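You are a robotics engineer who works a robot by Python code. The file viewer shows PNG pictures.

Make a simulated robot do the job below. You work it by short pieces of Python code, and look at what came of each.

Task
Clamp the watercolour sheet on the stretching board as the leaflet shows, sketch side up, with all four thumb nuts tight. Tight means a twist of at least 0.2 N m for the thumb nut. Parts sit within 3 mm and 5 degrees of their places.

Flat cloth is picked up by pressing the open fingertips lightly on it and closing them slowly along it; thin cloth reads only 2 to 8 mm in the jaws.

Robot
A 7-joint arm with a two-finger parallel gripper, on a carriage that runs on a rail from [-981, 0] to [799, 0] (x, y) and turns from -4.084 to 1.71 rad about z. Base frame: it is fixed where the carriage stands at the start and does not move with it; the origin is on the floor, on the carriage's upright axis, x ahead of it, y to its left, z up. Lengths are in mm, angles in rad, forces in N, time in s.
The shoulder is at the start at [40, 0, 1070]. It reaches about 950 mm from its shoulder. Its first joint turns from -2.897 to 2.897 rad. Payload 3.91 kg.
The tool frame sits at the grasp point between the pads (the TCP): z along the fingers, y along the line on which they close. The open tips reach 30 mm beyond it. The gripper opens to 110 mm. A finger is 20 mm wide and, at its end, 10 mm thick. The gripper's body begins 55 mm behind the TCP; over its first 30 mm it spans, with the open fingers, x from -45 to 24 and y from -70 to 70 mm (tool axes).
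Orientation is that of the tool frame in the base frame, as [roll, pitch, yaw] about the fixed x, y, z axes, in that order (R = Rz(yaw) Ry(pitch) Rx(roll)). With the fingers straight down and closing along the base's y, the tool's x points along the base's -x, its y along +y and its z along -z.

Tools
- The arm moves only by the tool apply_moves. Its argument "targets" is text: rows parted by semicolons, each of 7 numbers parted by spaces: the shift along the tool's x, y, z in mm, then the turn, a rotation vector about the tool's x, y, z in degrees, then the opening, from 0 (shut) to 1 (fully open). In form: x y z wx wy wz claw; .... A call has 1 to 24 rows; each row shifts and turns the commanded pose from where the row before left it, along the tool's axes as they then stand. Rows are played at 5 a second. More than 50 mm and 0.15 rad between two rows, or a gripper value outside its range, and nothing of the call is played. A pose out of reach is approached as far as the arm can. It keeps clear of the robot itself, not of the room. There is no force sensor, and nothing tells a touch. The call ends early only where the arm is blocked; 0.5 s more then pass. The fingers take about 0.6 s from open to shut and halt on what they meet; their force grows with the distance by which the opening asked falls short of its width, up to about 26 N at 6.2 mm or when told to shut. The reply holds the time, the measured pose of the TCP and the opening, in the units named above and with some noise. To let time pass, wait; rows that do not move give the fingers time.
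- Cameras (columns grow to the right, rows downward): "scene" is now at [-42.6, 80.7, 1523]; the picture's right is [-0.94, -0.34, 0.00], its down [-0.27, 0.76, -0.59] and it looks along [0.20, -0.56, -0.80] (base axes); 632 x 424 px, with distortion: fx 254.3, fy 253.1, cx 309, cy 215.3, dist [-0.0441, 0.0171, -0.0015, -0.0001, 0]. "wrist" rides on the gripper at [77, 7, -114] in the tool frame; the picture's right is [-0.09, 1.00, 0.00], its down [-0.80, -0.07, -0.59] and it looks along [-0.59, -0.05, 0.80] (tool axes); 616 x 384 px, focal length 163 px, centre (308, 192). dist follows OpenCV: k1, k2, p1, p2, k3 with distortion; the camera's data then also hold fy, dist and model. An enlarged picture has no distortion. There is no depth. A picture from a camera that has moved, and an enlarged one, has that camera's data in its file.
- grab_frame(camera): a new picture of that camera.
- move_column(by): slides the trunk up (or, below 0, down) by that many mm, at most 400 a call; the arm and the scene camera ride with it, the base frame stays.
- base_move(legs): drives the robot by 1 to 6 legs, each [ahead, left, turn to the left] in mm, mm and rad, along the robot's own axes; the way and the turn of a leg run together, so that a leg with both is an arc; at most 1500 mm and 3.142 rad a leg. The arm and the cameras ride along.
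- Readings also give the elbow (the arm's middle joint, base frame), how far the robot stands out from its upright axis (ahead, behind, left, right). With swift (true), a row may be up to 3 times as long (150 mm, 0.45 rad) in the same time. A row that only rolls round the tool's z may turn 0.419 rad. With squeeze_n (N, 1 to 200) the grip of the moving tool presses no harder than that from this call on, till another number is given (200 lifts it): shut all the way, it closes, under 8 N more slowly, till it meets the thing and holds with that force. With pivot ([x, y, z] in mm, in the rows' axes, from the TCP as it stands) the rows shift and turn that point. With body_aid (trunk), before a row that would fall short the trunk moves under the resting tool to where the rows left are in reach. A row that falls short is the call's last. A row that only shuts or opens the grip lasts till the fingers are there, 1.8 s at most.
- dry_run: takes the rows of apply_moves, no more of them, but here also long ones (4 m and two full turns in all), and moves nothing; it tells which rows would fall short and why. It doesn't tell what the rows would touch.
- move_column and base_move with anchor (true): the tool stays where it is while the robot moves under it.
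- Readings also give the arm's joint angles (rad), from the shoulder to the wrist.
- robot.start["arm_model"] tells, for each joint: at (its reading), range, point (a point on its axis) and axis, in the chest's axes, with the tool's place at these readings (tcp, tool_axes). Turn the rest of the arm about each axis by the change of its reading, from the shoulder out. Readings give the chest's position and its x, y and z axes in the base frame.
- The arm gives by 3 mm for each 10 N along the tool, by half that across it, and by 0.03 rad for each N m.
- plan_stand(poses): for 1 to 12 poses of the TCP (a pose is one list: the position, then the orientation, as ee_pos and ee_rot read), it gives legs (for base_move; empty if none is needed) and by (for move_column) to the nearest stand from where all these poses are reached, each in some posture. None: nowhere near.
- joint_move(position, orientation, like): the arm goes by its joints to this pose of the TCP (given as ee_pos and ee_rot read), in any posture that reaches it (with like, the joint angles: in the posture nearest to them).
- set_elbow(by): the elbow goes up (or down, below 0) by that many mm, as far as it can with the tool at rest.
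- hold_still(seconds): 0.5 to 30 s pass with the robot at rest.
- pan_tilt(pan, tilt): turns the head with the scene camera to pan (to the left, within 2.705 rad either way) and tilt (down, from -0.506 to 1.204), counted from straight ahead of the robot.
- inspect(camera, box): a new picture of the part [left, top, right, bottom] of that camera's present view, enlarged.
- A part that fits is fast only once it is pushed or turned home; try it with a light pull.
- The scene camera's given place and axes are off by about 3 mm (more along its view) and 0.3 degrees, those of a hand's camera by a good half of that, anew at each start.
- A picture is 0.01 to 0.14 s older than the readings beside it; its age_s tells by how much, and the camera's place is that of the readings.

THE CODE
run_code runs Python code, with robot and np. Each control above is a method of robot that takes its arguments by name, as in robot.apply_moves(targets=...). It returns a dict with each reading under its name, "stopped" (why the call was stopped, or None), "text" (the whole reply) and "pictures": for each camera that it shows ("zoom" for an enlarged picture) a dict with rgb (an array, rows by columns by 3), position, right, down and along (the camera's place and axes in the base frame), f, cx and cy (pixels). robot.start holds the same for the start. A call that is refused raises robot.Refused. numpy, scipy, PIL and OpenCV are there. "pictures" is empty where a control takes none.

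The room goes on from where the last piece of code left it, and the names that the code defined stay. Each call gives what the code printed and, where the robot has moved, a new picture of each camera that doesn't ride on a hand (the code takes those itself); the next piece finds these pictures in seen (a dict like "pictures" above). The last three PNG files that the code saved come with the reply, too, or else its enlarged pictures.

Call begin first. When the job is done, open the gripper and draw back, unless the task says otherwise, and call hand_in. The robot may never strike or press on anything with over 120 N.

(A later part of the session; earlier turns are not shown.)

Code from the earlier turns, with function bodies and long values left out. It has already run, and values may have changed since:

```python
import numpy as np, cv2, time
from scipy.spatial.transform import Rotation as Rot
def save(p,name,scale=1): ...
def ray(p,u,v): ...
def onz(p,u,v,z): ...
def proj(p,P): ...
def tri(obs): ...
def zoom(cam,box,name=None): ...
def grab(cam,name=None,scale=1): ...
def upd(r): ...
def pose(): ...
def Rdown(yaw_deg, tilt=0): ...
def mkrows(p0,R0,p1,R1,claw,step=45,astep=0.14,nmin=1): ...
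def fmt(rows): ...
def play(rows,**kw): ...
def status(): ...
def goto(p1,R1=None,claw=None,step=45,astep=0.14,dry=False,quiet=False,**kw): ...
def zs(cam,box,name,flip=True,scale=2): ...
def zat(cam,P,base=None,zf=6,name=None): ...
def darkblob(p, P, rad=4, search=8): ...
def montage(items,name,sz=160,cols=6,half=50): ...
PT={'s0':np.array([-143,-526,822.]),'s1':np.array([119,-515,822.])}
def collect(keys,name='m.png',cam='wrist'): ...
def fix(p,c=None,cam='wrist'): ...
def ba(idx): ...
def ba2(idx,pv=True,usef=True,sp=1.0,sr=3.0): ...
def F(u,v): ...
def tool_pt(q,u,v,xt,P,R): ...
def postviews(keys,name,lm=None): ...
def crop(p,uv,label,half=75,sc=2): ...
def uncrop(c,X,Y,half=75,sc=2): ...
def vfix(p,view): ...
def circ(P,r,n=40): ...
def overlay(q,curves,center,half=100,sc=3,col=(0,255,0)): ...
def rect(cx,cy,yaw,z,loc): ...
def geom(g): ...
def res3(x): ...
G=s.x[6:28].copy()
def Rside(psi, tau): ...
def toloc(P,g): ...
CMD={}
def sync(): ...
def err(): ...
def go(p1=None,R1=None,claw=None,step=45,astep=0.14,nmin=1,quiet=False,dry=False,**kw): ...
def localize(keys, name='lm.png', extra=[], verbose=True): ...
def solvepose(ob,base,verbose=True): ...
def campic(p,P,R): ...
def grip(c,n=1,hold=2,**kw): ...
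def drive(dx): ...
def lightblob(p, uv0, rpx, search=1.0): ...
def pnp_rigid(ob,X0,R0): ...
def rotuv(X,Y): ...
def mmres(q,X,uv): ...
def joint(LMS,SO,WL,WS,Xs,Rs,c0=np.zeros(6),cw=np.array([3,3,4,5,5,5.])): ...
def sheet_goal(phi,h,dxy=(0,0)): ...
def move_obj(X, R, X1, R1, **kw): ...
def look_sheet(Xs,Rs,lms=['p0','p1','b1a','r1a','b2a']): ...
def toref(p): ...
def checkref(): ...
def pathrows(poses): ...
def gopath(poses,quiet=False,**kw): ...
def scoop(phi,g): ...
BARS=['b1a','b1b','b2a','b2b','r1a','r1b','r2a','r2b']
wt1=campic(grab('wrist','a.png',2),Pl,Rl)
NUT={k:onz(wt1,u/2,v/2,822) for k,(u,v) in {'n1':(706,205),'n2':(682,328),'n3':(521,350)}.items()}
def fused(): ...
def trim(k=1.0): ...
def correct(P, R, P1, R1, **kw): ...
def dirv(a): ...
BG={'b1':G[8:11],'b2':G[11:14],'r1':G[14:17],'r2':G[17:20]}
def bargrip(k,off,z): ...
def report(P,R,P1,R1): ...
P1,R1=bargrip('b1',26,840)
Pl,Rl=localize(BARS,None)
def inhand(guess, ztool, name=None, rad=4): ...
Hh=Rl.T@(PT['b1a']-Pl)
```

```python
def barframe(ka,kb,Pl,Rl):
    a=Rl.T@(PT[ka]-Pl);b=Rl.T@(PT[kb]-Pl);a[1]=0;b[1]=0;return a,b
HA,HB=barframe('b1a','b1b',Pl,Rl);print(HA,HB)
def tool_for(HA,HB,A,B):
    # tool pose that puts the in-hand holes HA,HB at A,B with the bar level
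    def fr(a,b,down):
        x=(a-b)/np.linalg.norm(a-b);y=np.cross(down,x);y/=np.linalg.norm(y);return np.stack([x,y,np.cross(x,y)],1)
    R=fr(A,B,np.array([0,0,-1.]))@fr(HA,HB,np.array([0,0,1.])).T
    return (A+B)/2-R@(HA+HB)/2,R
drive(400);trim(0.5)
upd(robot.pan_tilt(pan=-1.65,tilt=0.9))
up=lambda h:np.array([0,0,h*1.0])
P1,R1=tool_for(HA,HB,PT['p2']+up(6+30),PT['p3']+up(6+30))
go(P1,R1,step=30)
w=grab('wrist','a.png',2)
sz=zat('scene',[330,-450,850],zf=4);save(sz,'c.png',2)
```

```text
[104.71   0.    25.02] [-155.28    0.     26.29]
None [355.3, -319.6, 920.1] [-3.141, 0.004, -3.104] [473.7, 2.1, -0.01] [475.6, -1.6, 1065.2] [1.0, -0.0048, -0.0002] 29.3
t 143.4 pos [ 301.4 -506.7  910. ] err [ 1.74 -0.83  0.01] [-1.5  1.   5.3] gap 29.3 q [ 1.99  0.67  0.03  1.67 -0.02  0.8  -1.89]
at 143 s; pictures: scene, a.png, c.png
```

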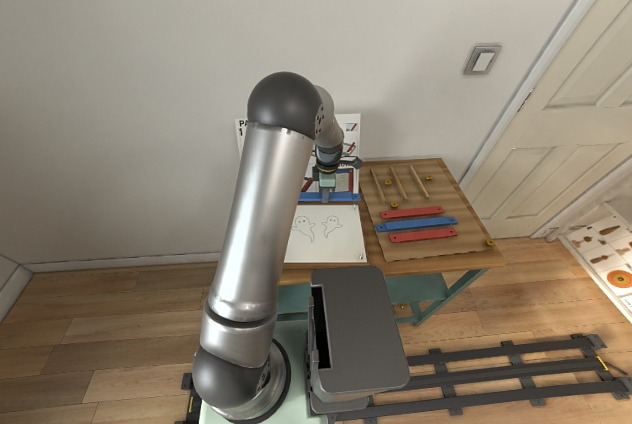

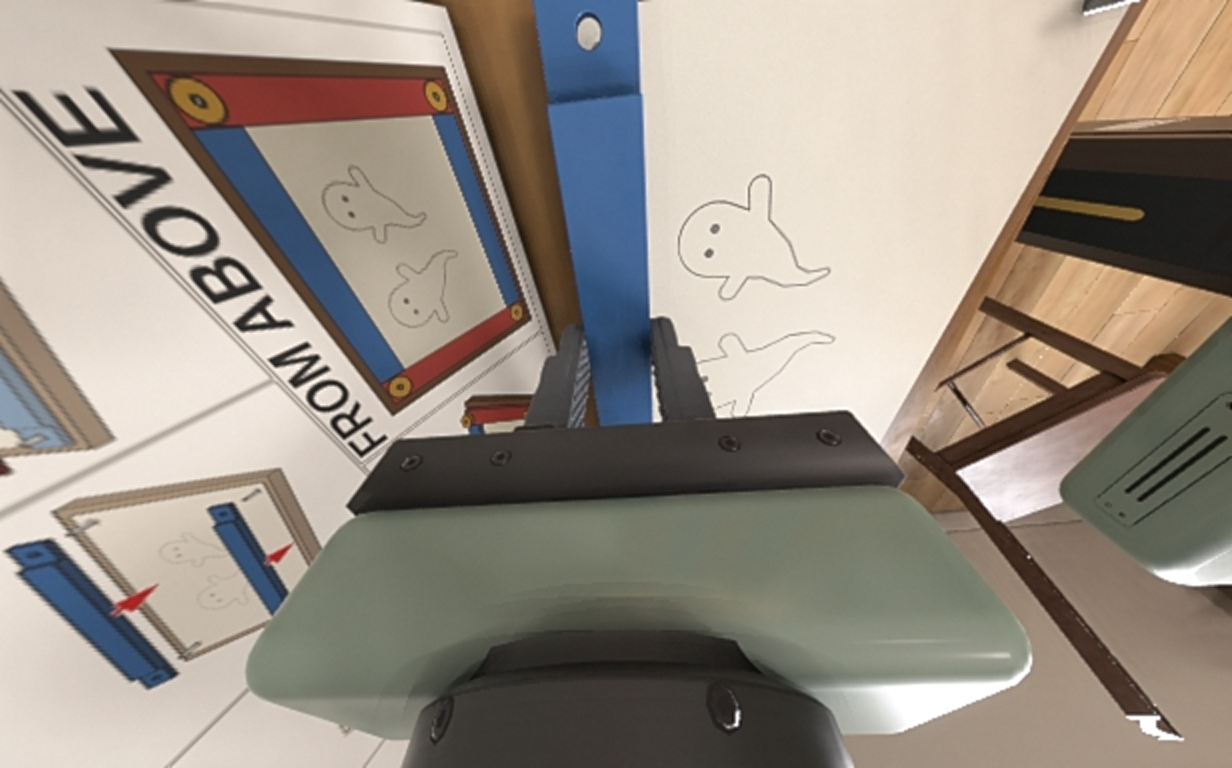

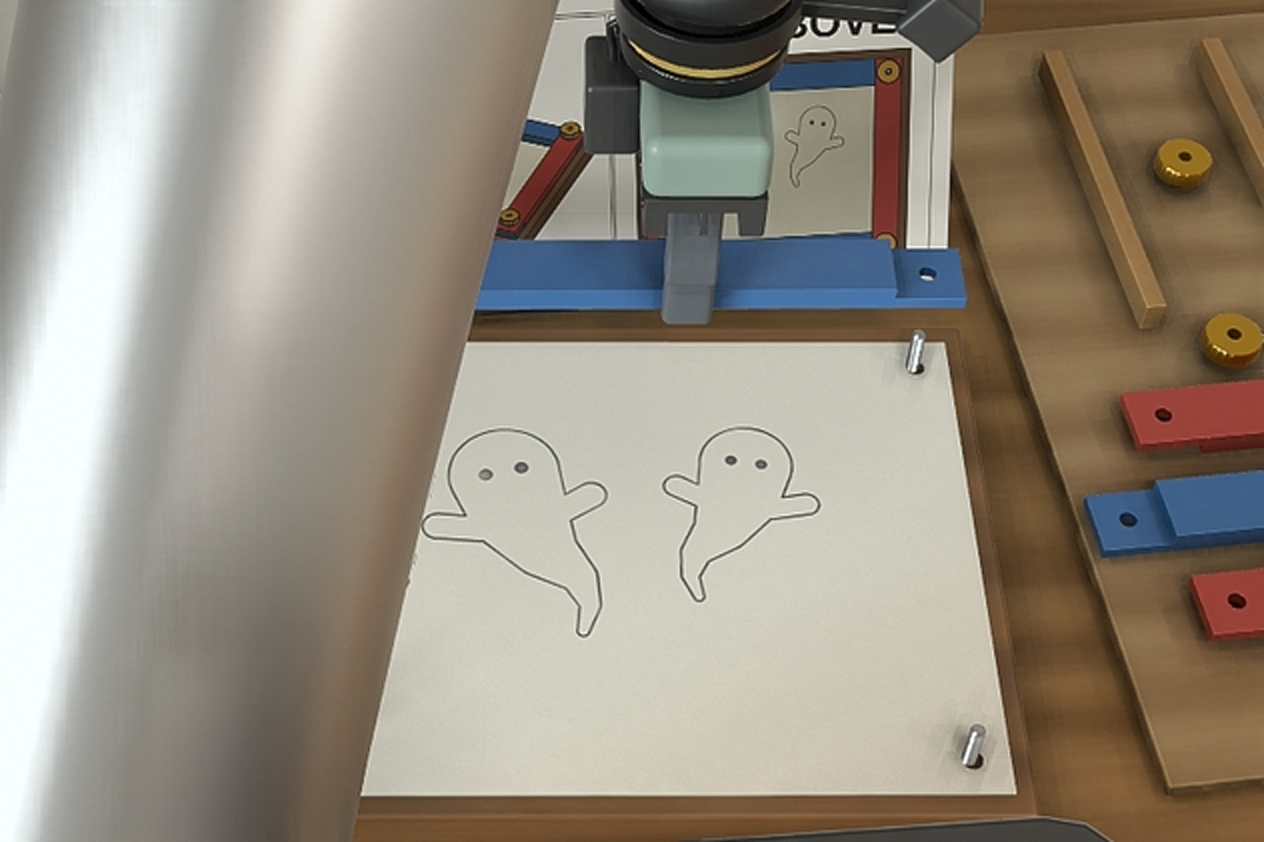

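```python
from scipy.ndimage import map_coordinates
def sample(p,P):
    uv=np.atleast_2d(proj(p,P));return np.stack([map_coordinates(p['rgb'][:,:,c].astype(np.float32),[uv[:,1],uv[:,0]],order=1,mode='nearest') for c in range(3)],1)
def toolpic(P,zf=6):
    base=campic(grab('wrist'),np.zeros(3),np.eye(3));return campic(zat('wrist',P,base,zf),np.zeros(3),np.eye(3))
def baredges(ztop,xs,col):
    out=[]
    for x0 in xs:
        p=toolpic(np.array([x0,0,ztop]))
        for x in (x0-6,x0,x0+6):
            e=[]
            for sg in(-1,1):
                ys=sg*np.arange(12,18,0.05);c=sample(p,np.c_[0*ys+x,ys,0*ys+ztop])+5
                f=np.log(c[:,2]/c[:,0]) if col=='b' else np.log(c[:,0]/c[:,1])
                a,b=np.median(f[:25]),np.median(f[-25:]);i=np.argmax(f<(a+b)/2);e.append(ys[i])
            out.append((x,(e[0]+e[1])/2,e[1]-e[0]))
    out=np.array(out);k=np.polyfit(out[:,0],out[:,1],1);print(out.T,'slope mrad',k[0]*1000,'y0',k[1]);return k
k=baredges(19.3,[78,55,30],'b')
def holes_off(HA,HB,A,B,P=None,R=None):
    if P is None:P,R=fused()
    print('  a',P+R@HA-A,' b',P+R@HB-B,' roll',np.degrees(R[2,1]).round(2));return P,R
P,R=holes_off(HA,HB,PT['p2']+up(6),PT['p3']+up(6))
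P1,R1=tool_for(HA,HB,PT['p2']+up(6+4),PT['p3']+up(6+4));correct(P,R,P1,R1,step=6)
P,R=holes_off(HA,HB,PT['p2']+up(6),PT['p3']+up(6))
p=toolpic(HA);Tp=R.T@(PT['p2']-P)
save(overlay(p,[circ(HA,4),circ(HA+[0,0,6],4),circ(Tp,2)],HA,80,4),'a.png')
```

```text
[[72.   78.   84.   49.   55.   61.   24.   30.   36.  ]
 [-0.08 -0.1  -0.1  -0.05 -0.05 -0.08  0.    0.   -0.03]
 [30.05 30.1  30.1  30.1  30.1  30.05 30.   30.   30.05]] slope mrad -1.7601161313736415 y0 0.04285519869352267
  a [ 1.85 -1.81 30.38]  b [ 1.96 -0.47 30.43]  roll -0.07
t 144.6 pos [ 298.7 -506.2  883. ] err [ 0.93 -1.56 -0.59] [-0.8 -1.3  2.5] gap 29.3 q [ 1.99  0.72  0.02  1.68 -0.02  0.75 -1.88]
  a [-0.86  0.51  2.53]  b [-0.92 -0.23  2.84]  roll -0.02
at 145 s; pictures: scene, a.png
```

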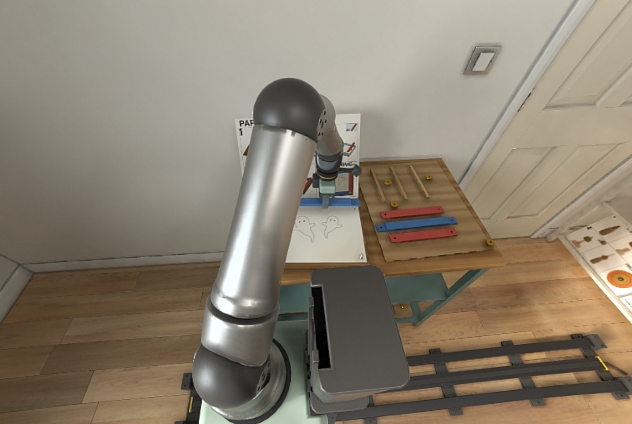

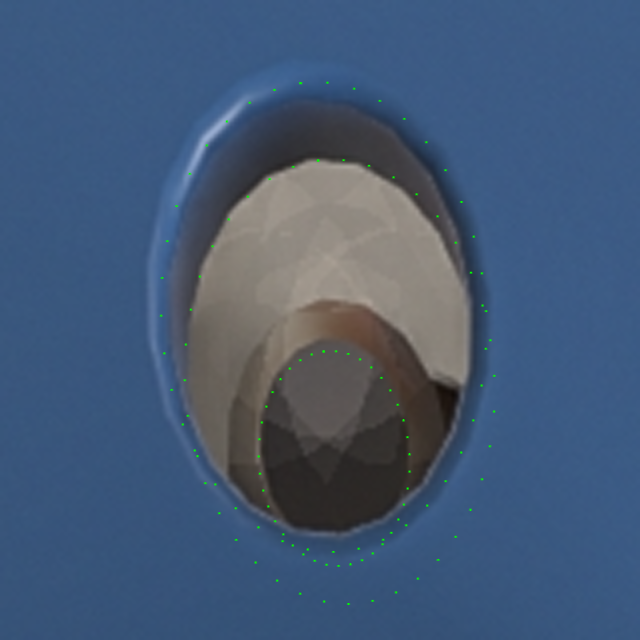

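```python
HA[1]=np.polyval(k,HA[0]);HB[1]=np.polyval(k,HB[0])
def showhole(HA,post,name,P=None,R=None,th=6):
    if P is None:P,R=fused()
    p=toolpic(HA);Tp=R.T@(post-P)
    im=overlay(p,[circ(HA,4),circ(HA+[0,0,th],4),circ(Tp,2)],HA,100,2)
    if name: save(im,name)
    return im
A,B=PT['p2']+up(6),PT['p3']+up(6)
go(CMD['p']+[0.7,-0.2,-1]);P,R=holes_off(HA,HB,A,B);ims=[showhole(HA,PT['p2'],None,P,R)]
go(CMD['p']+[0,0,-5.5],step=1.5);P,R=holes_off(HA,HB,A,B);ims.append(showhole(HA,PT['p2'],None,P,R))
save(np.hstack(ims),'a.png')
```

```text
t 145.1 pos [ 299.  -506.8  881.7] err [ 0.53 -1.96 -0.89] [-0.8 -1.3  2.5] gap 29.3 q [ 1.99  0.72  0.02  1.68 -0.02  0.74 -1.88]
  a [0.08 0.35 1.65]  b [0.06 0.06 1.78]  roll -0.03
t 146.1 pos [ 299.9 -505.8  877.4] err [ 1.43 -0.96  0.31] [-0.8 -1.3  2.5] gap 29.3 q [ 1.99  0.73  0.02  1.68 -0.02  0.73 -1.88]
  a [-0.14  0.59 -2.65]  b [-0.18  0.1  -2.56]  roll -0.01
at 146 s; pictures: scene, a.png
```

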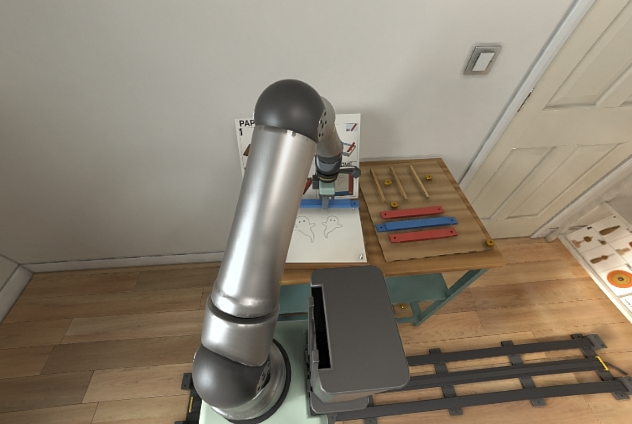

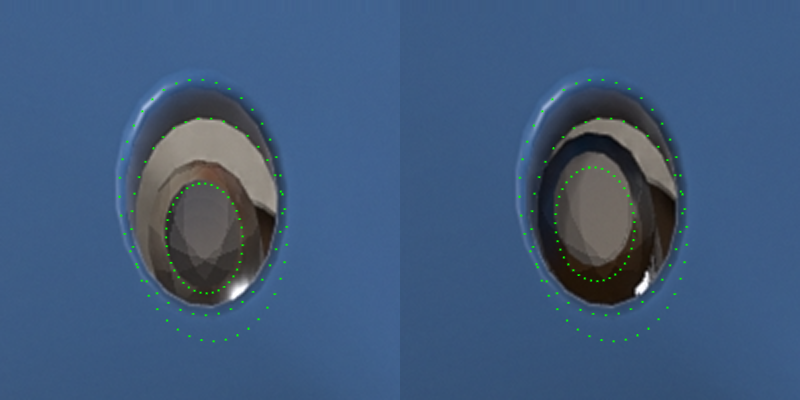

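```python
go(CMD['p']+[0,-0.3,-8],step=2);P,R=holes_off(HA,HB,A,B);ims=[showhole(HA,PT['p2'],None,P,R)]
h=(P+R@(HA+HB)/2-(A+B)/2)[2]
go(CMD['p']+[0,0,-22.9-h],step=2);P,R=holes_off(HA,HB,A,B);ims.append(showhole(HA,PT['p2'],None,P,R))
save(np.hstack(ims),'a.png')
sz=zat('scene',[280,-500,850],zf=6);save(sz,'c.png',2)
```

```text
t 147.6 pos [ 300.  -505.4  868.6] err [ 1.53 -0.26 -0.49] [-3.  -1.1  2.5] gap 29.3 q [ 1.99  0.74  0.02  1.68 -0.02  0.72 -1.88]
  a [ -0.22   0.71 -11.2 ]  b [ -0.24   0.38 -11.15]  roll -0.09
t 149.1 pos [ 299.4 -505.9  857. ] err [ 0.93 -0.76 -0.37] [-3.  -1.1  2.5] gap 29.3 q [ 1.99  0.76  0.02  1.68 -0.02  0.7  -1.88]
  a [ -0.31   0.02 -23.17]  b [ -0.31   0.01 -22.95]  roll -0.04
at 149 s; pictures: scene, a.png, c.png
```

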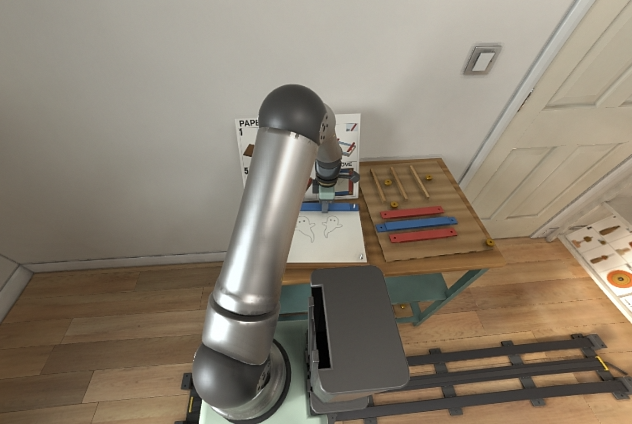

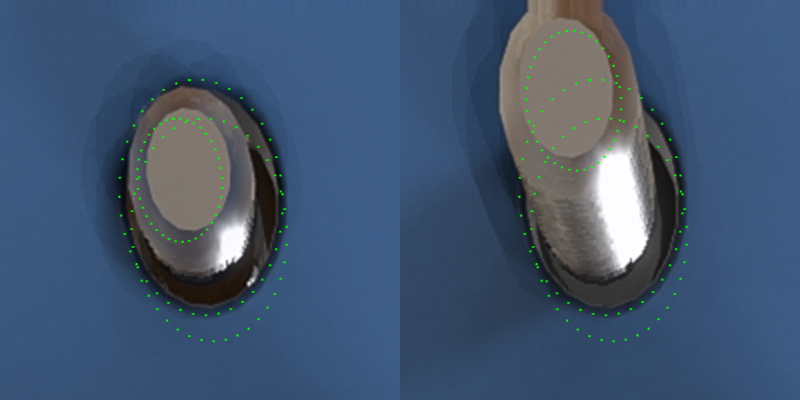

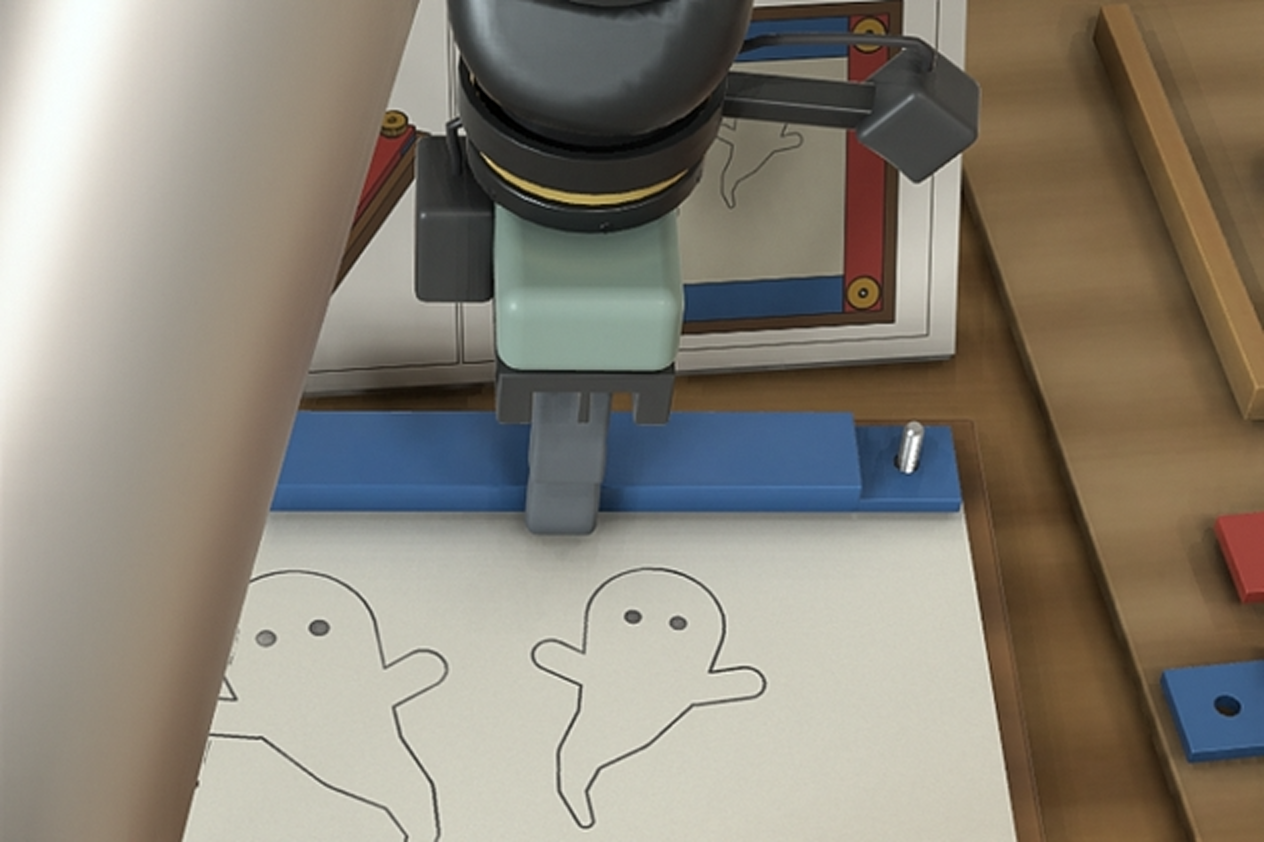

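```python
grip(42/110,2,hold=2)
im=showhole(HA,PT['p2'],'a.png')
go(CMD['p']+[0,0,20],step=8,quiet=True);go(CMD['p']+[0,0,45],step=25,quiet=True)
go([330,-420,930],step=40)
drive(-350);trim(0.5)
upd(robot.pan_tilt(pan=-1.2,tilt=0.9))
BARS.remove('b1a');BARS.remove('b1b')
P1,R1=bargrip('b2',26,900);go(P1,R1)
Pl,Rl=localize(BARS);report(Pl,Rl,P1,R1)
sz=zat('scene',[330,-410,850],zf=4);save(sz,'c.png',2)
```

```text
t 150.3 gap 42.1
t 154.0 pos [ 329.  -419.5  928.4] err [-1.   0.5 -1.6] [-3.9  0.   1.5] gap 42.1 q [ 2.    0.46  0.02  2.   -0.01  0.68 -1.9 ]
None [-21.6, -420.6, 929.4] [-3.141, 0.006, 3.054] [122.5, 4.8, -0.006] [124.9, -0.4, 1065.6] [1.0, -0.0064, 0.0001] 42.1
t 159.1 pos [ -41.2 -419.2  899.7] err [-0.61  0.26 -0.3 ] [-1.6 -0.1  0. ] gap 42.1 q [ 2.05  0.53  0.04  1.99 -0.04  0.63 -2.04]
loc 3 P [ -40.53 -418.91  899.3 ] vs reading [ 0.57  0.39 -0.3   1.    0.92  0.2 ] res [ 0.03  0.02  0.06  0.03 -0.08 -0.02]
  off [ 0.06  0.55 -0.7 ] [-0.5 -1.1  0.2]
at 160 s; pictures: scene, a.png, lm.png, c.png
```

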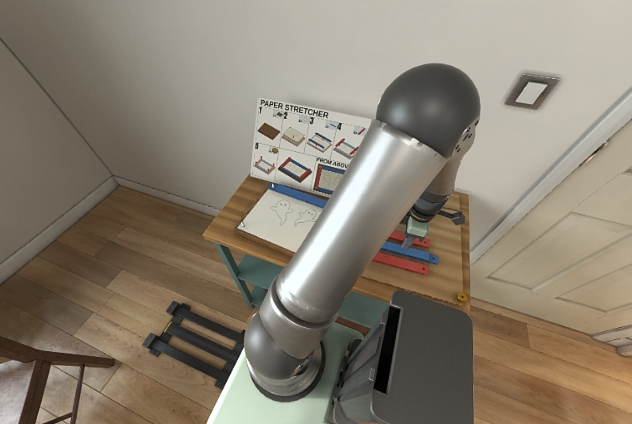

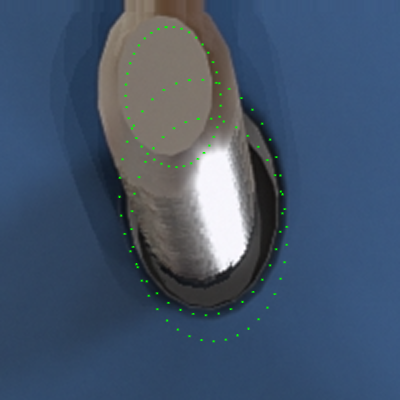

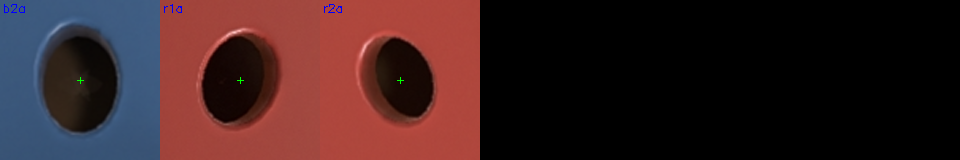

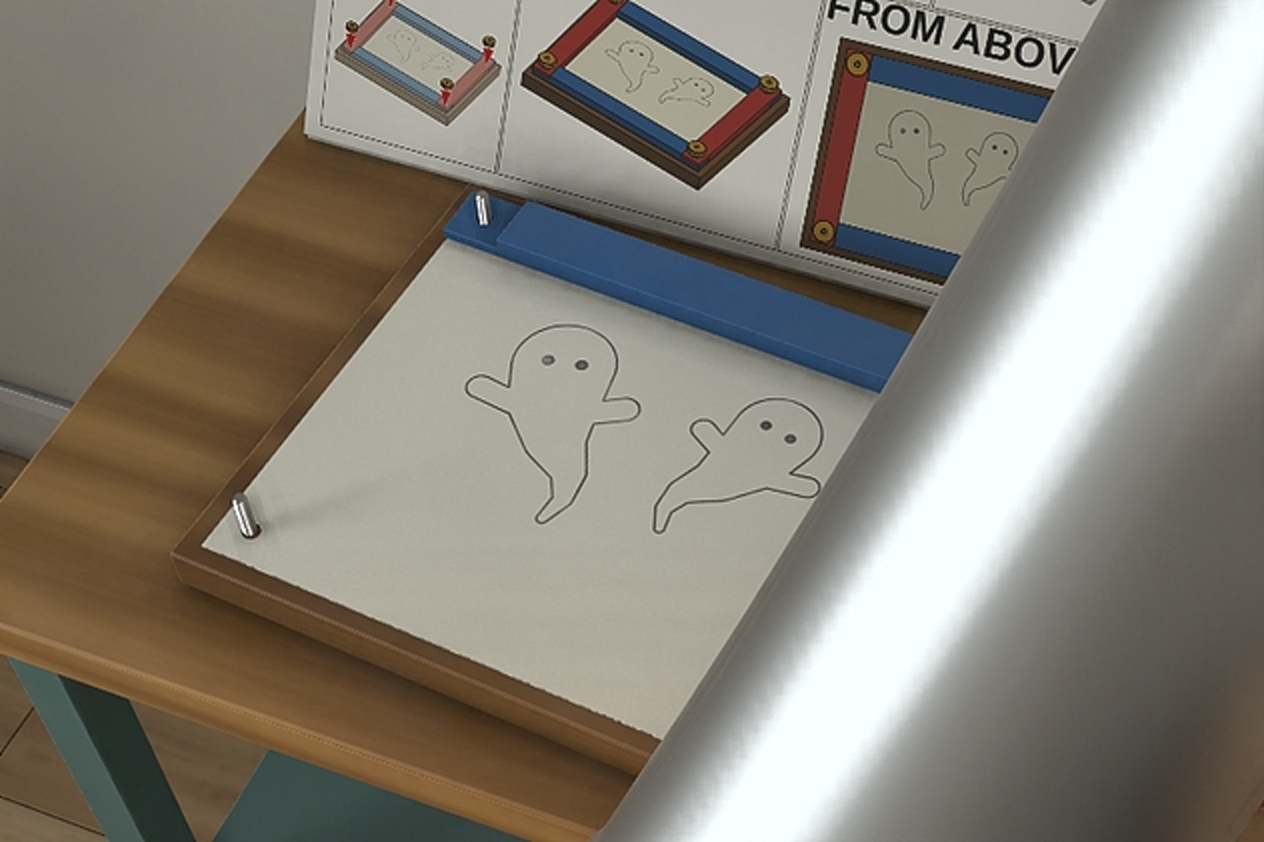

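```python
def pickbar(k,off):
    global Pl,Rl
    P1,R1=bargrip(k,off,856);correct(Pl,Rl,P1,R1,step=15)
    Pl,Rl=localize(BARS,None);report(Pl,Rl,P1,R1)
    P1,R1=bargrip(k,off,840);correct(Pl,Rl,P1,R1,step=6)
    Pl,Rl=localize(BARS,None);report(Pl,Rl,P1,R1)
    grip(32/110,2,hold=1);grip(0,1,hold=3)
    HA,HB=barframe(k+'a',k+'b',Pl,Rl);print(HA,HB,inhand(HA,HA[2])[0])
    go(CMD['p']+[0,0,20],step=5,quiet=True);go(CMD['p']+[0,0,60],step=20)
    BARS.remove(k+'a');BARS.remove(k+'b');return HA,HB
HA,HB=pickbar('b2',26)
k=baredges(HA[2]-6,[78,55,30],'b');HA[1]=np.polyval(k,HA[0]);HB[1]=np.polyval(k,HB[0])
A,B=PT['p0']+up(6),PT['p1']+up(6)
P1,R1=tool_for(HA,HB,A+up(35),B+up(35));go(P1,R1,step=30)
P,R=holes_off(HA,HB,A,B)
P1,R1=tool_for(HA,HB,A+up(12),B+up(12));correct(P,R,P1,R1,step=8)
P,R=holes_off(HA,HB,A,B)
P1,R1=tool_for(HA,HB,A+up(3.5),B+up(3.5));correct(P,R,P1,R1,step=3)
P,R=holes_off(HA,HB,A,B);showhole(HA,PT['p0'],'a.png',P,R)
w=grab('wrist','b.png',1)
```

```text
t 160.6 pos [ -40.6 -420.1  856. ] err [ 0.05 -0.09 -0.7 ] [-2.  -3.2  0.2] gap 42.1 q [ 2.05  0.62  0.04  1.99 -0.04  0.53 -2.03]
loc 3 P [ -39.9  -420.52  856.54] vs reading [ 0.7  -0.42  0.24  0.56  0.3   0.06] res [ 0.02  0.05 -0.03  0.02 -0.03 -0.04]
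  off [ 0.69 -1.06  0.54] [-1.  -1.8  0.1]
t 162.2 pos [ -41.9 -419.   840.2] err [-0.56 -0.05  0.04] [-3.  -5.   0.3] gap 42.1 q [ 2.05  0.66  0.04  1.99 -0.04  0.5  -2.03]
loc 3 P [ -41.14 -418.9   839.93] vs reading [ 0.86  0.6  -0.47  0.31 -0.29  0.51] res [ 0.05  0.01  0.01  0.04 -0.04 -0.05]
  off [-0.54  0.56 -0.07] [-1.2 -2.4  0.5]
t 163.5 gap 32.0
t 164.7 gap 28.9
[103.54   0.    25.72] [-156.46    0.     26.32] [103.53   0.72  25.72]
t 167.1 pos [ -41.6 -419.   918.5] err [-0.26 -0.05 -1.66] [-3.3  3.   1.3] gap 28.9 q [ 2.05  0.49  0.04  1.98 -0.04  0.67 -2.03]
[[72.   78.   84.   49.   55.   61.   24.   30.   36.  ]
 [ 0.48  0.53  0.53  0.4   0.4   0.45  0.28  0.3   0.35]
 [29.85 29.85 29.85 29.9  29.9  29.9  29.85 29.9  29.9 ]] slope mrad 4.209762293594688 y0 0.18238069315913885
t 170.1 pos [ 314.6 -305.   913.4] err [ 0.09  1.61 -2.02] [-4.8 -2.3  0.1] gap 28.9 q [ 1.21  0.28  0.11  2.39 -0.06  0.48 -0.98]
  a [ 0.1   1.84 33.11]  b [ 0.1   1.9  33.74]  roll -0.18
t 171.1 pos [ 314.5 -307.   892.5] err [ 0.04  1.55 -1.56] [-8.1 -4.5  0.3] gap 28.9 q [ 1.2   0.34  0.1   2.39 -0.07  0.42 -0.97]
  a [ 0.32 -1.03 11.99]  b [ 0.34 -0.85 12.73]  roll -0.12
t 172.1 pos [ 314.3 -307.2  883.3] err [ 0.1   0.45 -1.97] [-2.1  6.2  3. ] gap 28.9 q [ 1.18  0.36  0.08  2.39 -0.09  0.4  -0.95]
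  a [-0.64 -0.17  3.46]  b [-0.62  0.24  0.92]  roll 0.13
at 172 s; pictures: scene, a.png, b.png
```

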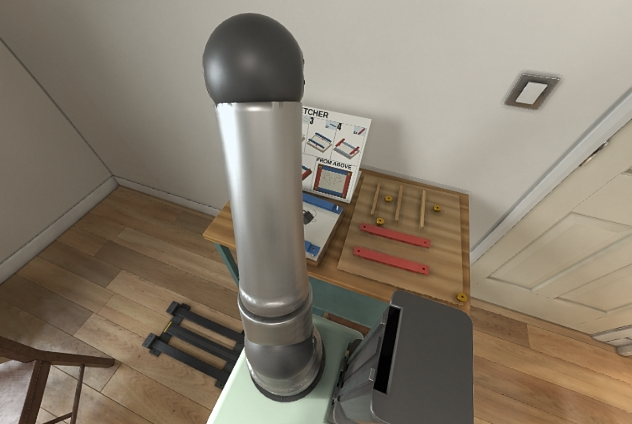

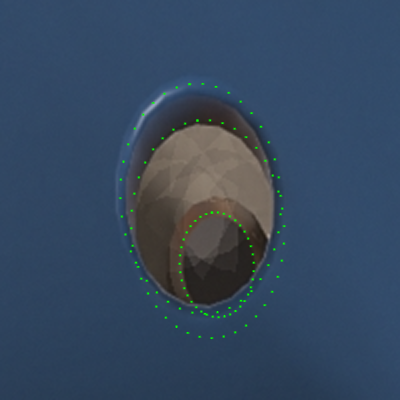

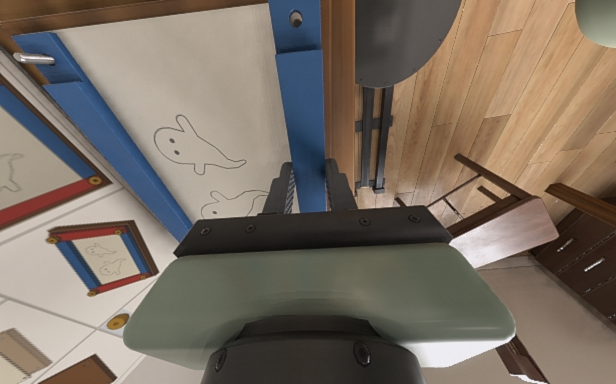

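```python
go(CMD['p']+[0.3,-0.1,-7],step=1.5);P,R=holes_off(HA,HB,A,B);ims=[showhole(HA,PT['p0'],None,P,R)]
go(CMD['p']+[0,0,-4],step=1.5);P,R=holes_off(HA,HB,A,B);ims.append(showhole(HA,PT['p0'],None,P,R))
save(np.hstack(ims),'a.png')
```

```text
t 173.5 pos [ 314.2 -306.1  876.9] err [-0.3   1.65 -1.37] [-2.1  6.2  3. ] gap 28.9 q [ 1.18  0.38  0.08  2.39 -0.09  0.38 -0.95]
  a [-1.08  0.97 -1.99]  b [-1.05  1.45 -4.54]  roll 0.17
t 174.2 pos [ 313.3 -307.7  873.4] err [-1.2   0.05 -0.87] [-2.1  6.2  3. ] gap 28.9 q [ 1.18  0.39  0.07  2.39 -0.09  0.37 -0.95]
  a [-1.51 -0.87 -6.28]  b [-1.48 -0.35 -8.88]  roll 0.15
at 174 s; pictures: scene, a.png
```

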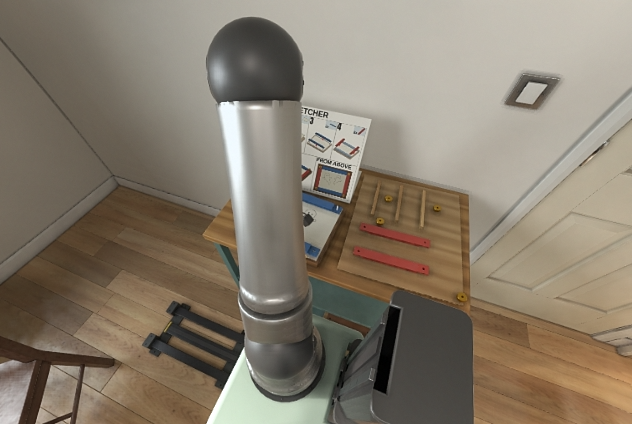

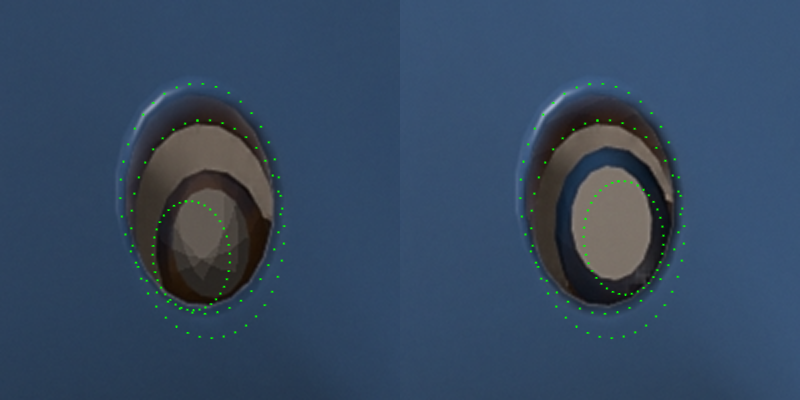

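```python
go(CMD['p']+[0.6,0.2,-14.6],step=2);P,R=holes_off(HA,HB,A,B);ims=[showhole(HA,PT['p0'],None,P,R)]
grip(42/110,2,hold=2);ims.append(showhole(HA,PT['p0'],None))
save(np.hstack(ims),'a.png')
go(CMD['p']+[0,0,20],step=8,quiet=True);go(CMD['p']+[0,0,45],step=25,quiet=True)
P1,R1=bargrip('r1',0,900);go(P1+[0,0,25],R1,quiet=True);trim(0.5);go(P1,R1)
Pl,Rl=localize(BARS);report(Pl,Rl,P1,R1)
sz=zat('scene',[330,-410,850],zf=4);save(sz,'c.png',2)
```

```text
t 176.2 pos [ 314.8 -306.5  858.5] err [-0.3   1.05 -1.17] [-0.1  6.1  3. ] gap 28.9 q [ 1.16  0.43  0.07  2.39 -0.1   0.33 -0.94]
  a [ -0.04   0.19 -21.29]  b [ -0.02   0.51 -23.85]  roll 0.21
t 177.4 gap 42.1
t 182.1 pos [ -16.4 -368.3  900. ] err [0.1  0.19 0.  ] [-2.7  3.9 -0.8] gap 42.1 q [ 1.99  0.43 -0.03  2.18  0.02  0.53 -2.08]
loc 3 P [ -15.78 -368.16  900.63] vs reading [ 0.62  0.34  0.63 -0.32 -0.34  1.39] res [ 0.04  0.    0.03 -0.03 -0.07  0.03]
  off [0.71 0.33 0.63] [-3.1  3.6  0.6]
at 183 s; pictures: scene, a.png, lm.png, c.png
```

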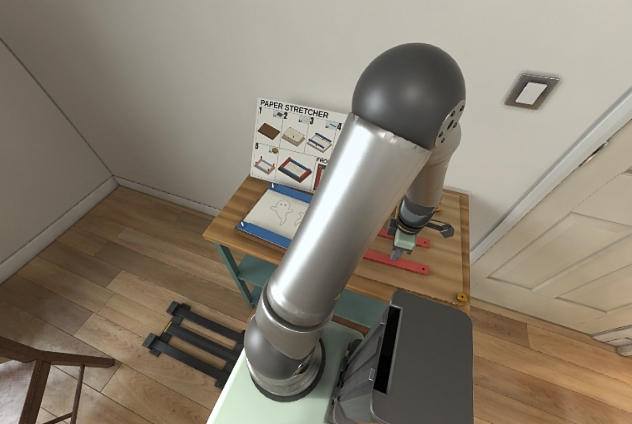

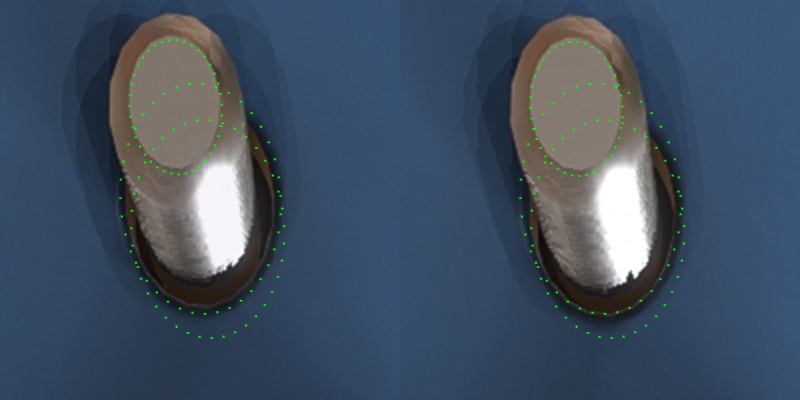

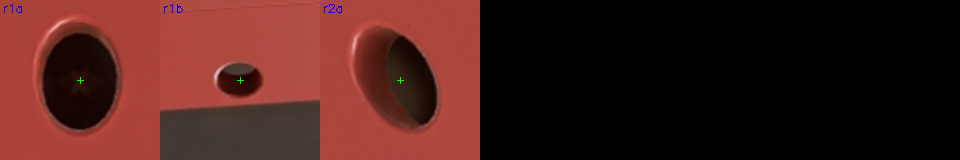

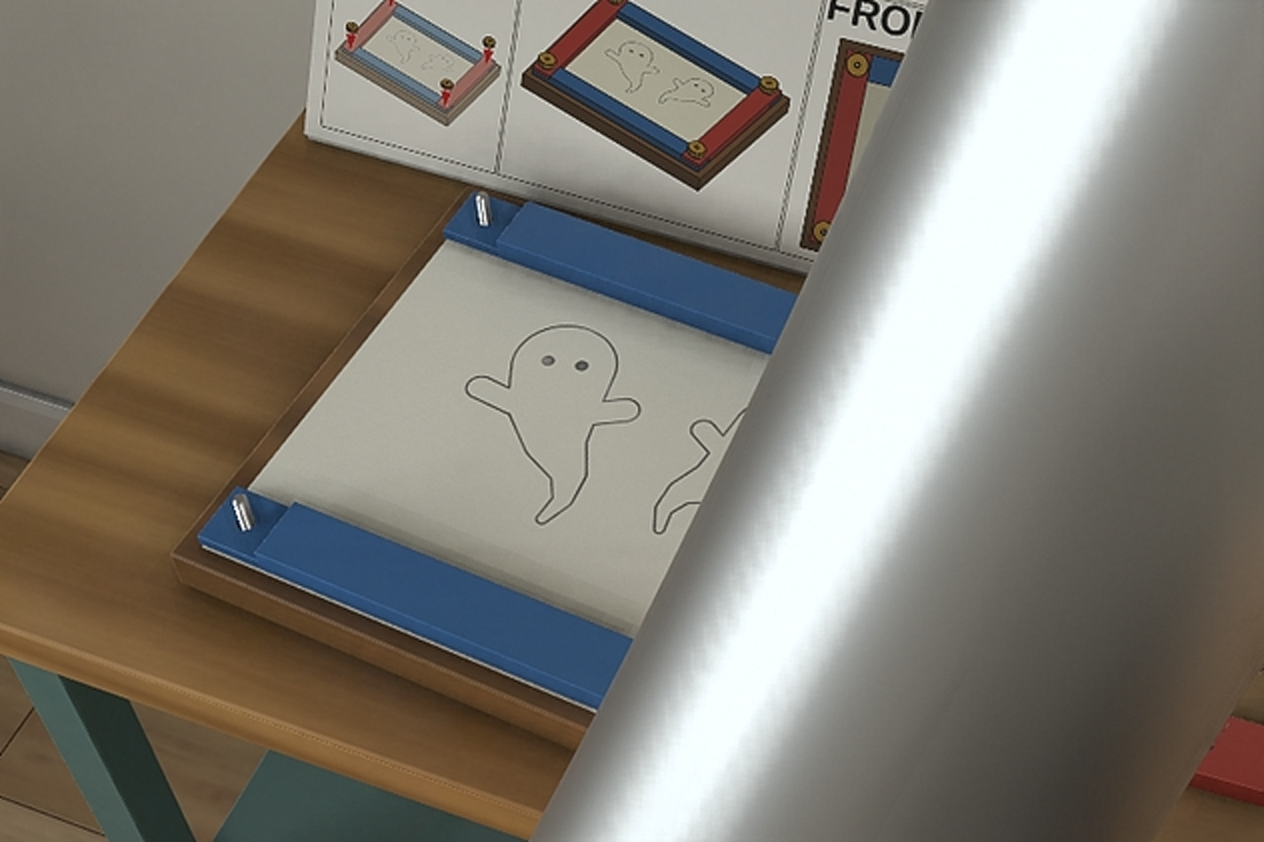

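```python
HA,HB=pickbar('r1',0)
k=baredges(HA[2],[78,55,30],'r');HA[1]=np.polyval(k,HA[0]);HB[1]=np.polyval(k,HB[0])
A,B=PT['p1']+up(6),PT['p3']+up(6)
def approach(HA,HB,A,B):
    P1,R1=tool_for(HA,HB,A+up(40),B+up(40));go(P1,R1,step=30)
    P,R=holes_off(HA,HB,A,B)
    P1,R1=tool_for(HA,HB,A+up(20),B+up(20));correct(P,R,P1,R1,step=8)
    P,R=holes_off(HA,HB,A,B)
    m=P+R@(HA+HB)/2-(A+B)/2;go(CMD['p']-m+up(4),step=4)
    return holes_off(HA,HB,A,B)
go([150,-380,930],Rdown(130),step=30,quiet=True)
P,R=approach(HA,HB,A,B);showhole(HA,PT['p1'],'a.png',P,R)
w=grab('wrist','b.png',2)
```

```text
t 183.6 pos [ -16.4 -370.   855.3] err [ 0.81 -1.18 -0.07] [-1.3 -0.4  1.7] gap 42.1 q [ 2.01  0.54 -0.02  2.17  0.03  0.43 -2.09]
loc 2 P [ -16.92 -368.57  855.36] vs reading [-0.32  1.43  0.16  0.12 -1.06  0.05] res [ 0.1   0.01 -0.03  0.01]
  off [-0.42 -0.08 -0.64] [ 1.9 -5.   1.2]
t 184.9 pos [ -17.3 -369.3  841.1] err [-0.51 -0.55  1.09] [-0.9  0.6 -0.1] gap 42.1 q [ 2.    0.57 -0.02  2.18  0.02  0.39 -2.08]
loc 2 P [ -15.83 -368.14  840.64] vs reading [ 1.47  1.26 -0.66  0.86  0.73  1.98] res [-0.   -0.07  0.04  0.08]
  off [0.66 0.35 0.64] [-0.8  2.7  0.1]
t 186.4 gap 32.2
t 187.6 gap 29.1
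[100.62   0.    20.85] [-99.38   0.    20.32] [100.05   0.35  20.85]
t 189.8 pos [ -16.5 -368.   920.2] err [0.29 0.75 0.19] [-2.9  0.5 -0.1] gap 29.1 q [ 2.    0.39 -0.03  2.17  0.01  0.58 -2.08]
[[72.   78.   84.   49.   55.   61.   24.   30.   36.  ]
 [ 0.23  0.23  0.2   0.23  0.18  0.23  0.18  0.18  0.18]
 [29.95 29.95 30.   29.95 29.95 29.95 29.85 29.95 29.95]] slope mrad 0.7825258573761663 y0 0.15748276174923104
t 194.4 pos [ 464.2 -418.4  914. ] err [ 1.85  0.86 -1.05] [-3.8 -1.3  0.3] gap 29.1 q [ 0.74  0.61 -0.27  1.81  0.22  0.75  0.52]
  a [ 1.62  1.   38.3 ]  b [ 1.83  0.98 39.15]  roll 0.13
t 195.4 pos [ 461.6 -419.3  896.2] err [ 0.94  1.04 -0.12] [-7.3 -3.3  1.4] gap 29.1 q [ 0.75  0.64 -0.26  1.82  0.24  0.71  0.5 ]
  a [-0.77  0.27 21.04]  b [-0.37  0.24 21.47]  roll 0.14
t 196.8 pos [ 461.1 -418.7  878.3] err [-0.13  1.9  -0.77] [-9.2 -2.2  7.4] gap 29.1 q [ 0.76  0.67 -0.25  1.82  0.25  0.68  0.49]
  a [-1.93  0.26  3.15]  b [-0.82  0.17  4.12]  roll 0.06
at 197 s; pictures: scene, a.png, b.png
```

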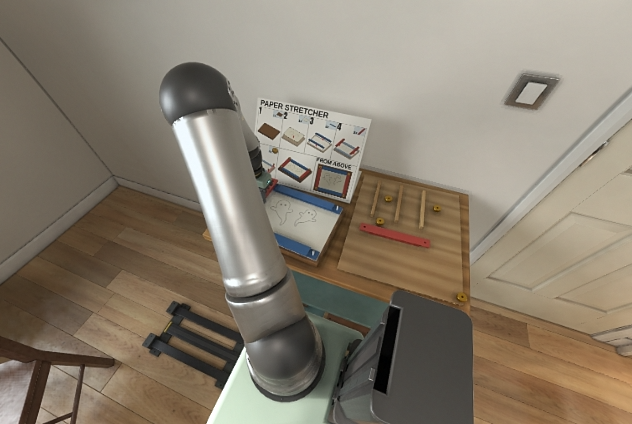

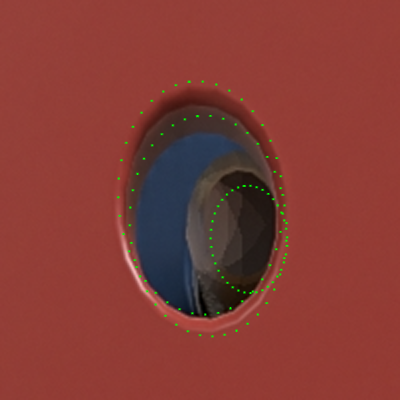

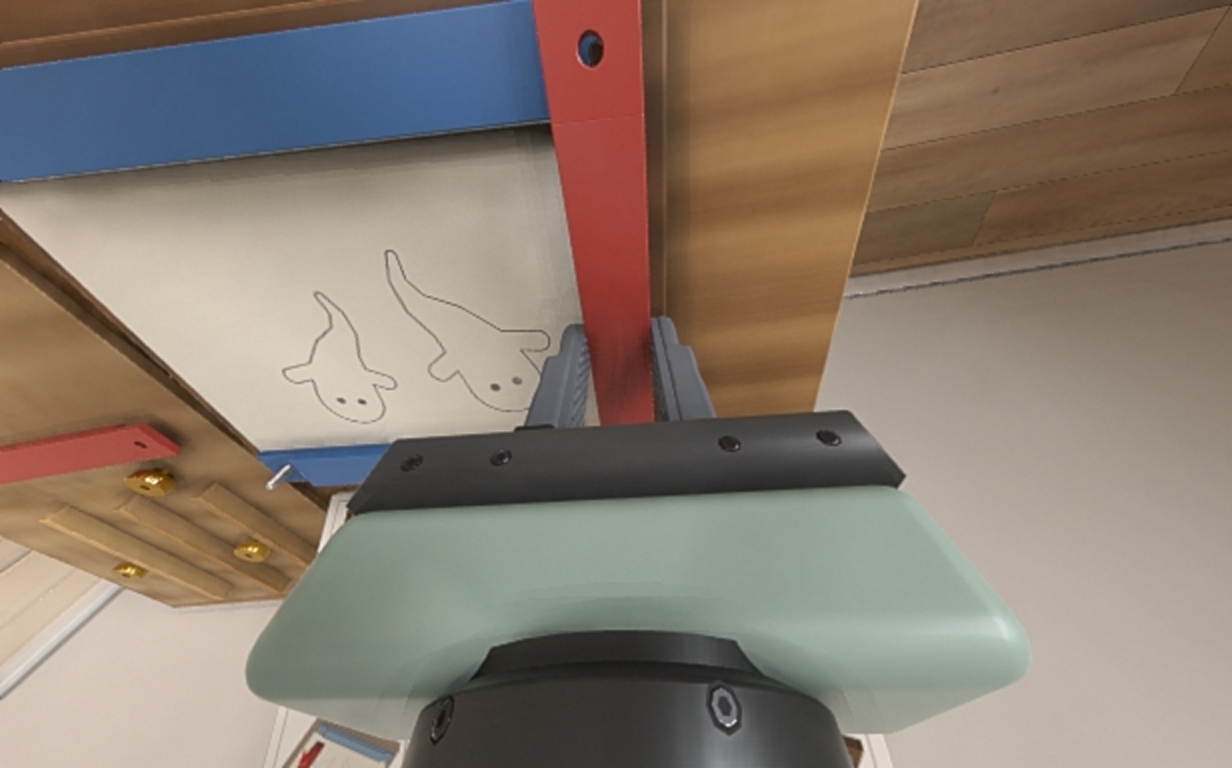

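```python
HA[0]-=0.6;HB[0]-=0.6
def Rz(deg): return Rot.from_euler('z',deg,degrees=True).as_matrix()
go(CMD['p']+[1.4,0.7,-1],Rz(-0.15)@CMD['R']);P,R=holes_off(HA,HB,A,B);showhole(HA,PT['p1'],'a.png',P,R)
```

```text
t 197.4 pos [ 462.2 -419.1  877.8] err [-0.43  0.8  -0.27] [-7.2 -2.3  5. ] gap 29.1 q [ 0.76  0.67 -0.25  1.82  0.25  0.68  0.5 ]
  a [-0.56 -0.57  2.12]  b [-0.08 -0.61  2.7 ]  roll 0.1
at 197 s; pictures: scene, a.png
```

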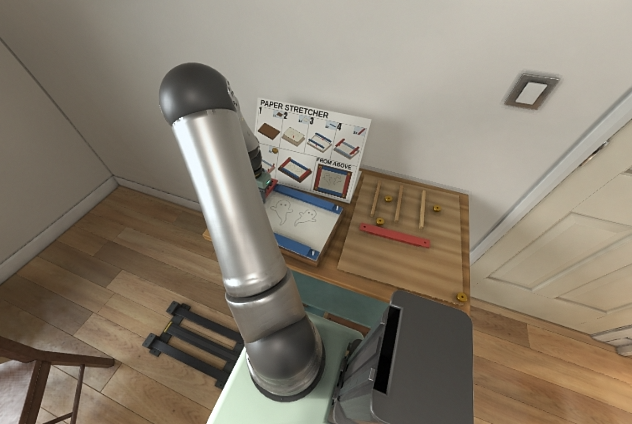

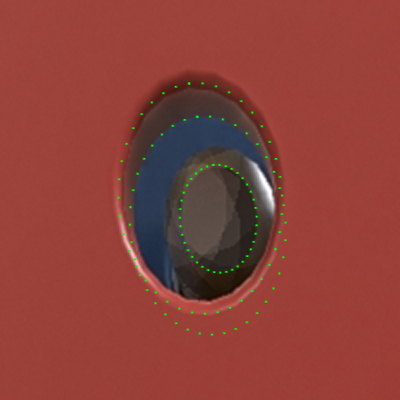

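```python
go(CMD['p']+[0.5,0.4,-6.5],step=1.5);P,R=holes_off(HA,HB,A,B);ims=[showhole(HA,PT['p1'],None,P,R)]
go(CMD['p']+[0,0,-5],step=1.5);P,R=holes_off(HA,HB,A,B);ims.append(showhole(HA,PT['p1'],None,P,R))
save(np.hstack(ims),'a.png')
p=toolpic(np.array([92,-8,22.]),5);save(p,'b.png',2)
```

```text
t 198.7 pos [ 463.6 -418.6  870.4] err [ 0.47  0.9  -1.17] [-1.2 -2.8  1. ] gap 29.1 q [ 0.76  0.69 -0.24  1.82  0.25  0.67  0.5 ]
  a [ 0.52  0.21 -3.86]  b [ 0.13  0.25 -4.34]  roll -0.01
t 199.8 pos [ 461.9 -419.2  866.6] err [-1.23  0.3   0.03] [-3.2 -2.6  1. ] gap 29.1 q [ 0.76  0.69 -0.24  1.82  0.26  0.66  0.5 ]
  a [-0.25  0.5  -8.41]  b [-0.68  0.53 -8.7 ]  roll -0.0
at 200 s; pictures: scene, a.png, b.png
```

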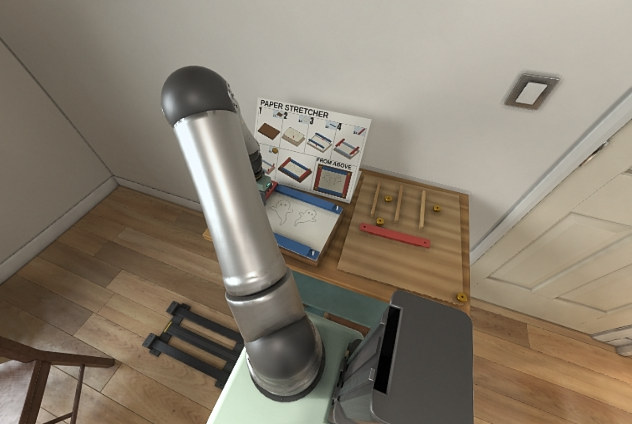

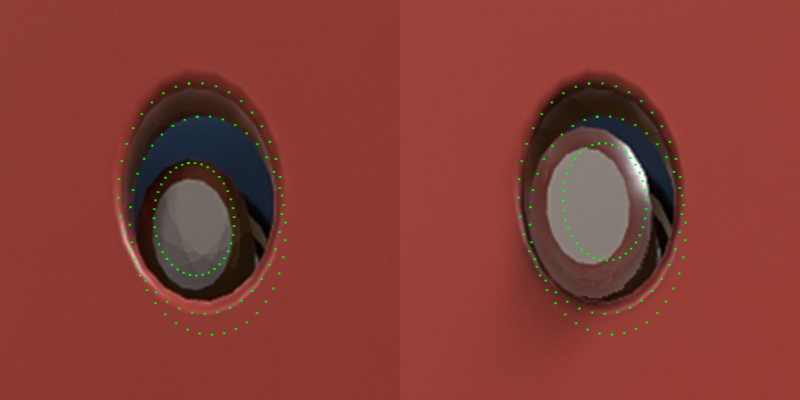

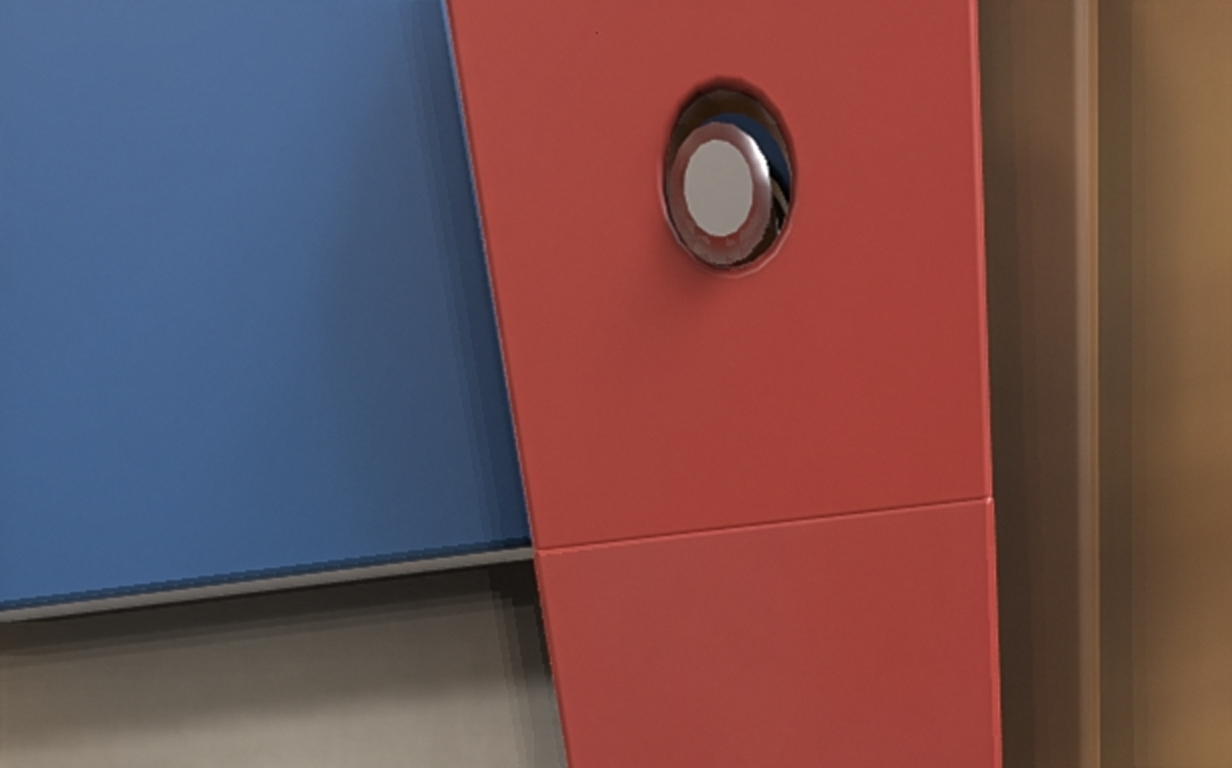

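```python
go(CMD['p']+[0,-0.4,-5],step=1.5);P,R=holes_off(HA,HB,A,B);ims=[showhole(HA,PT['p1'],None,P,R)]
go(CMD['p']+[0,0,-3.8],step=1.5);P,R=holes_off(HA,HB,A,B);ims.append(showhole(HA,PT['p1'],None,P,R))
save(np.hstack(ims),'a.png')
p=toolpic(np.array([92,-8,22.]),5);save(p,'b.png',2)
```

```text
t 200.8 pos [ 463.7 -418.3  862.9] err [0.57 1.6  1.33] [-2.3 -3.7  4. ] gap 29.1 q [ 0.76  0.7  -0.24  1.81  0.26  0.66  0.49]
  a [  1.17   0.32 -12.59]  b [  1.07   0.33 -12.84]  roll 0.08
t 201.8 pos [ 464.1 -418.6  858.4] err [0.97 1.3  0.63] [-4.3 -3.5  4. ] gap 29.1 q [ 0.76  0.71 -0.24  1.81  0.26  0.65  0.49]
  a [  1.38   0.36 -16.82]  b [  1.37   0.36 -17.01]  roll 0.04
at 202 s; pictures: scene, a.png, b.png
```

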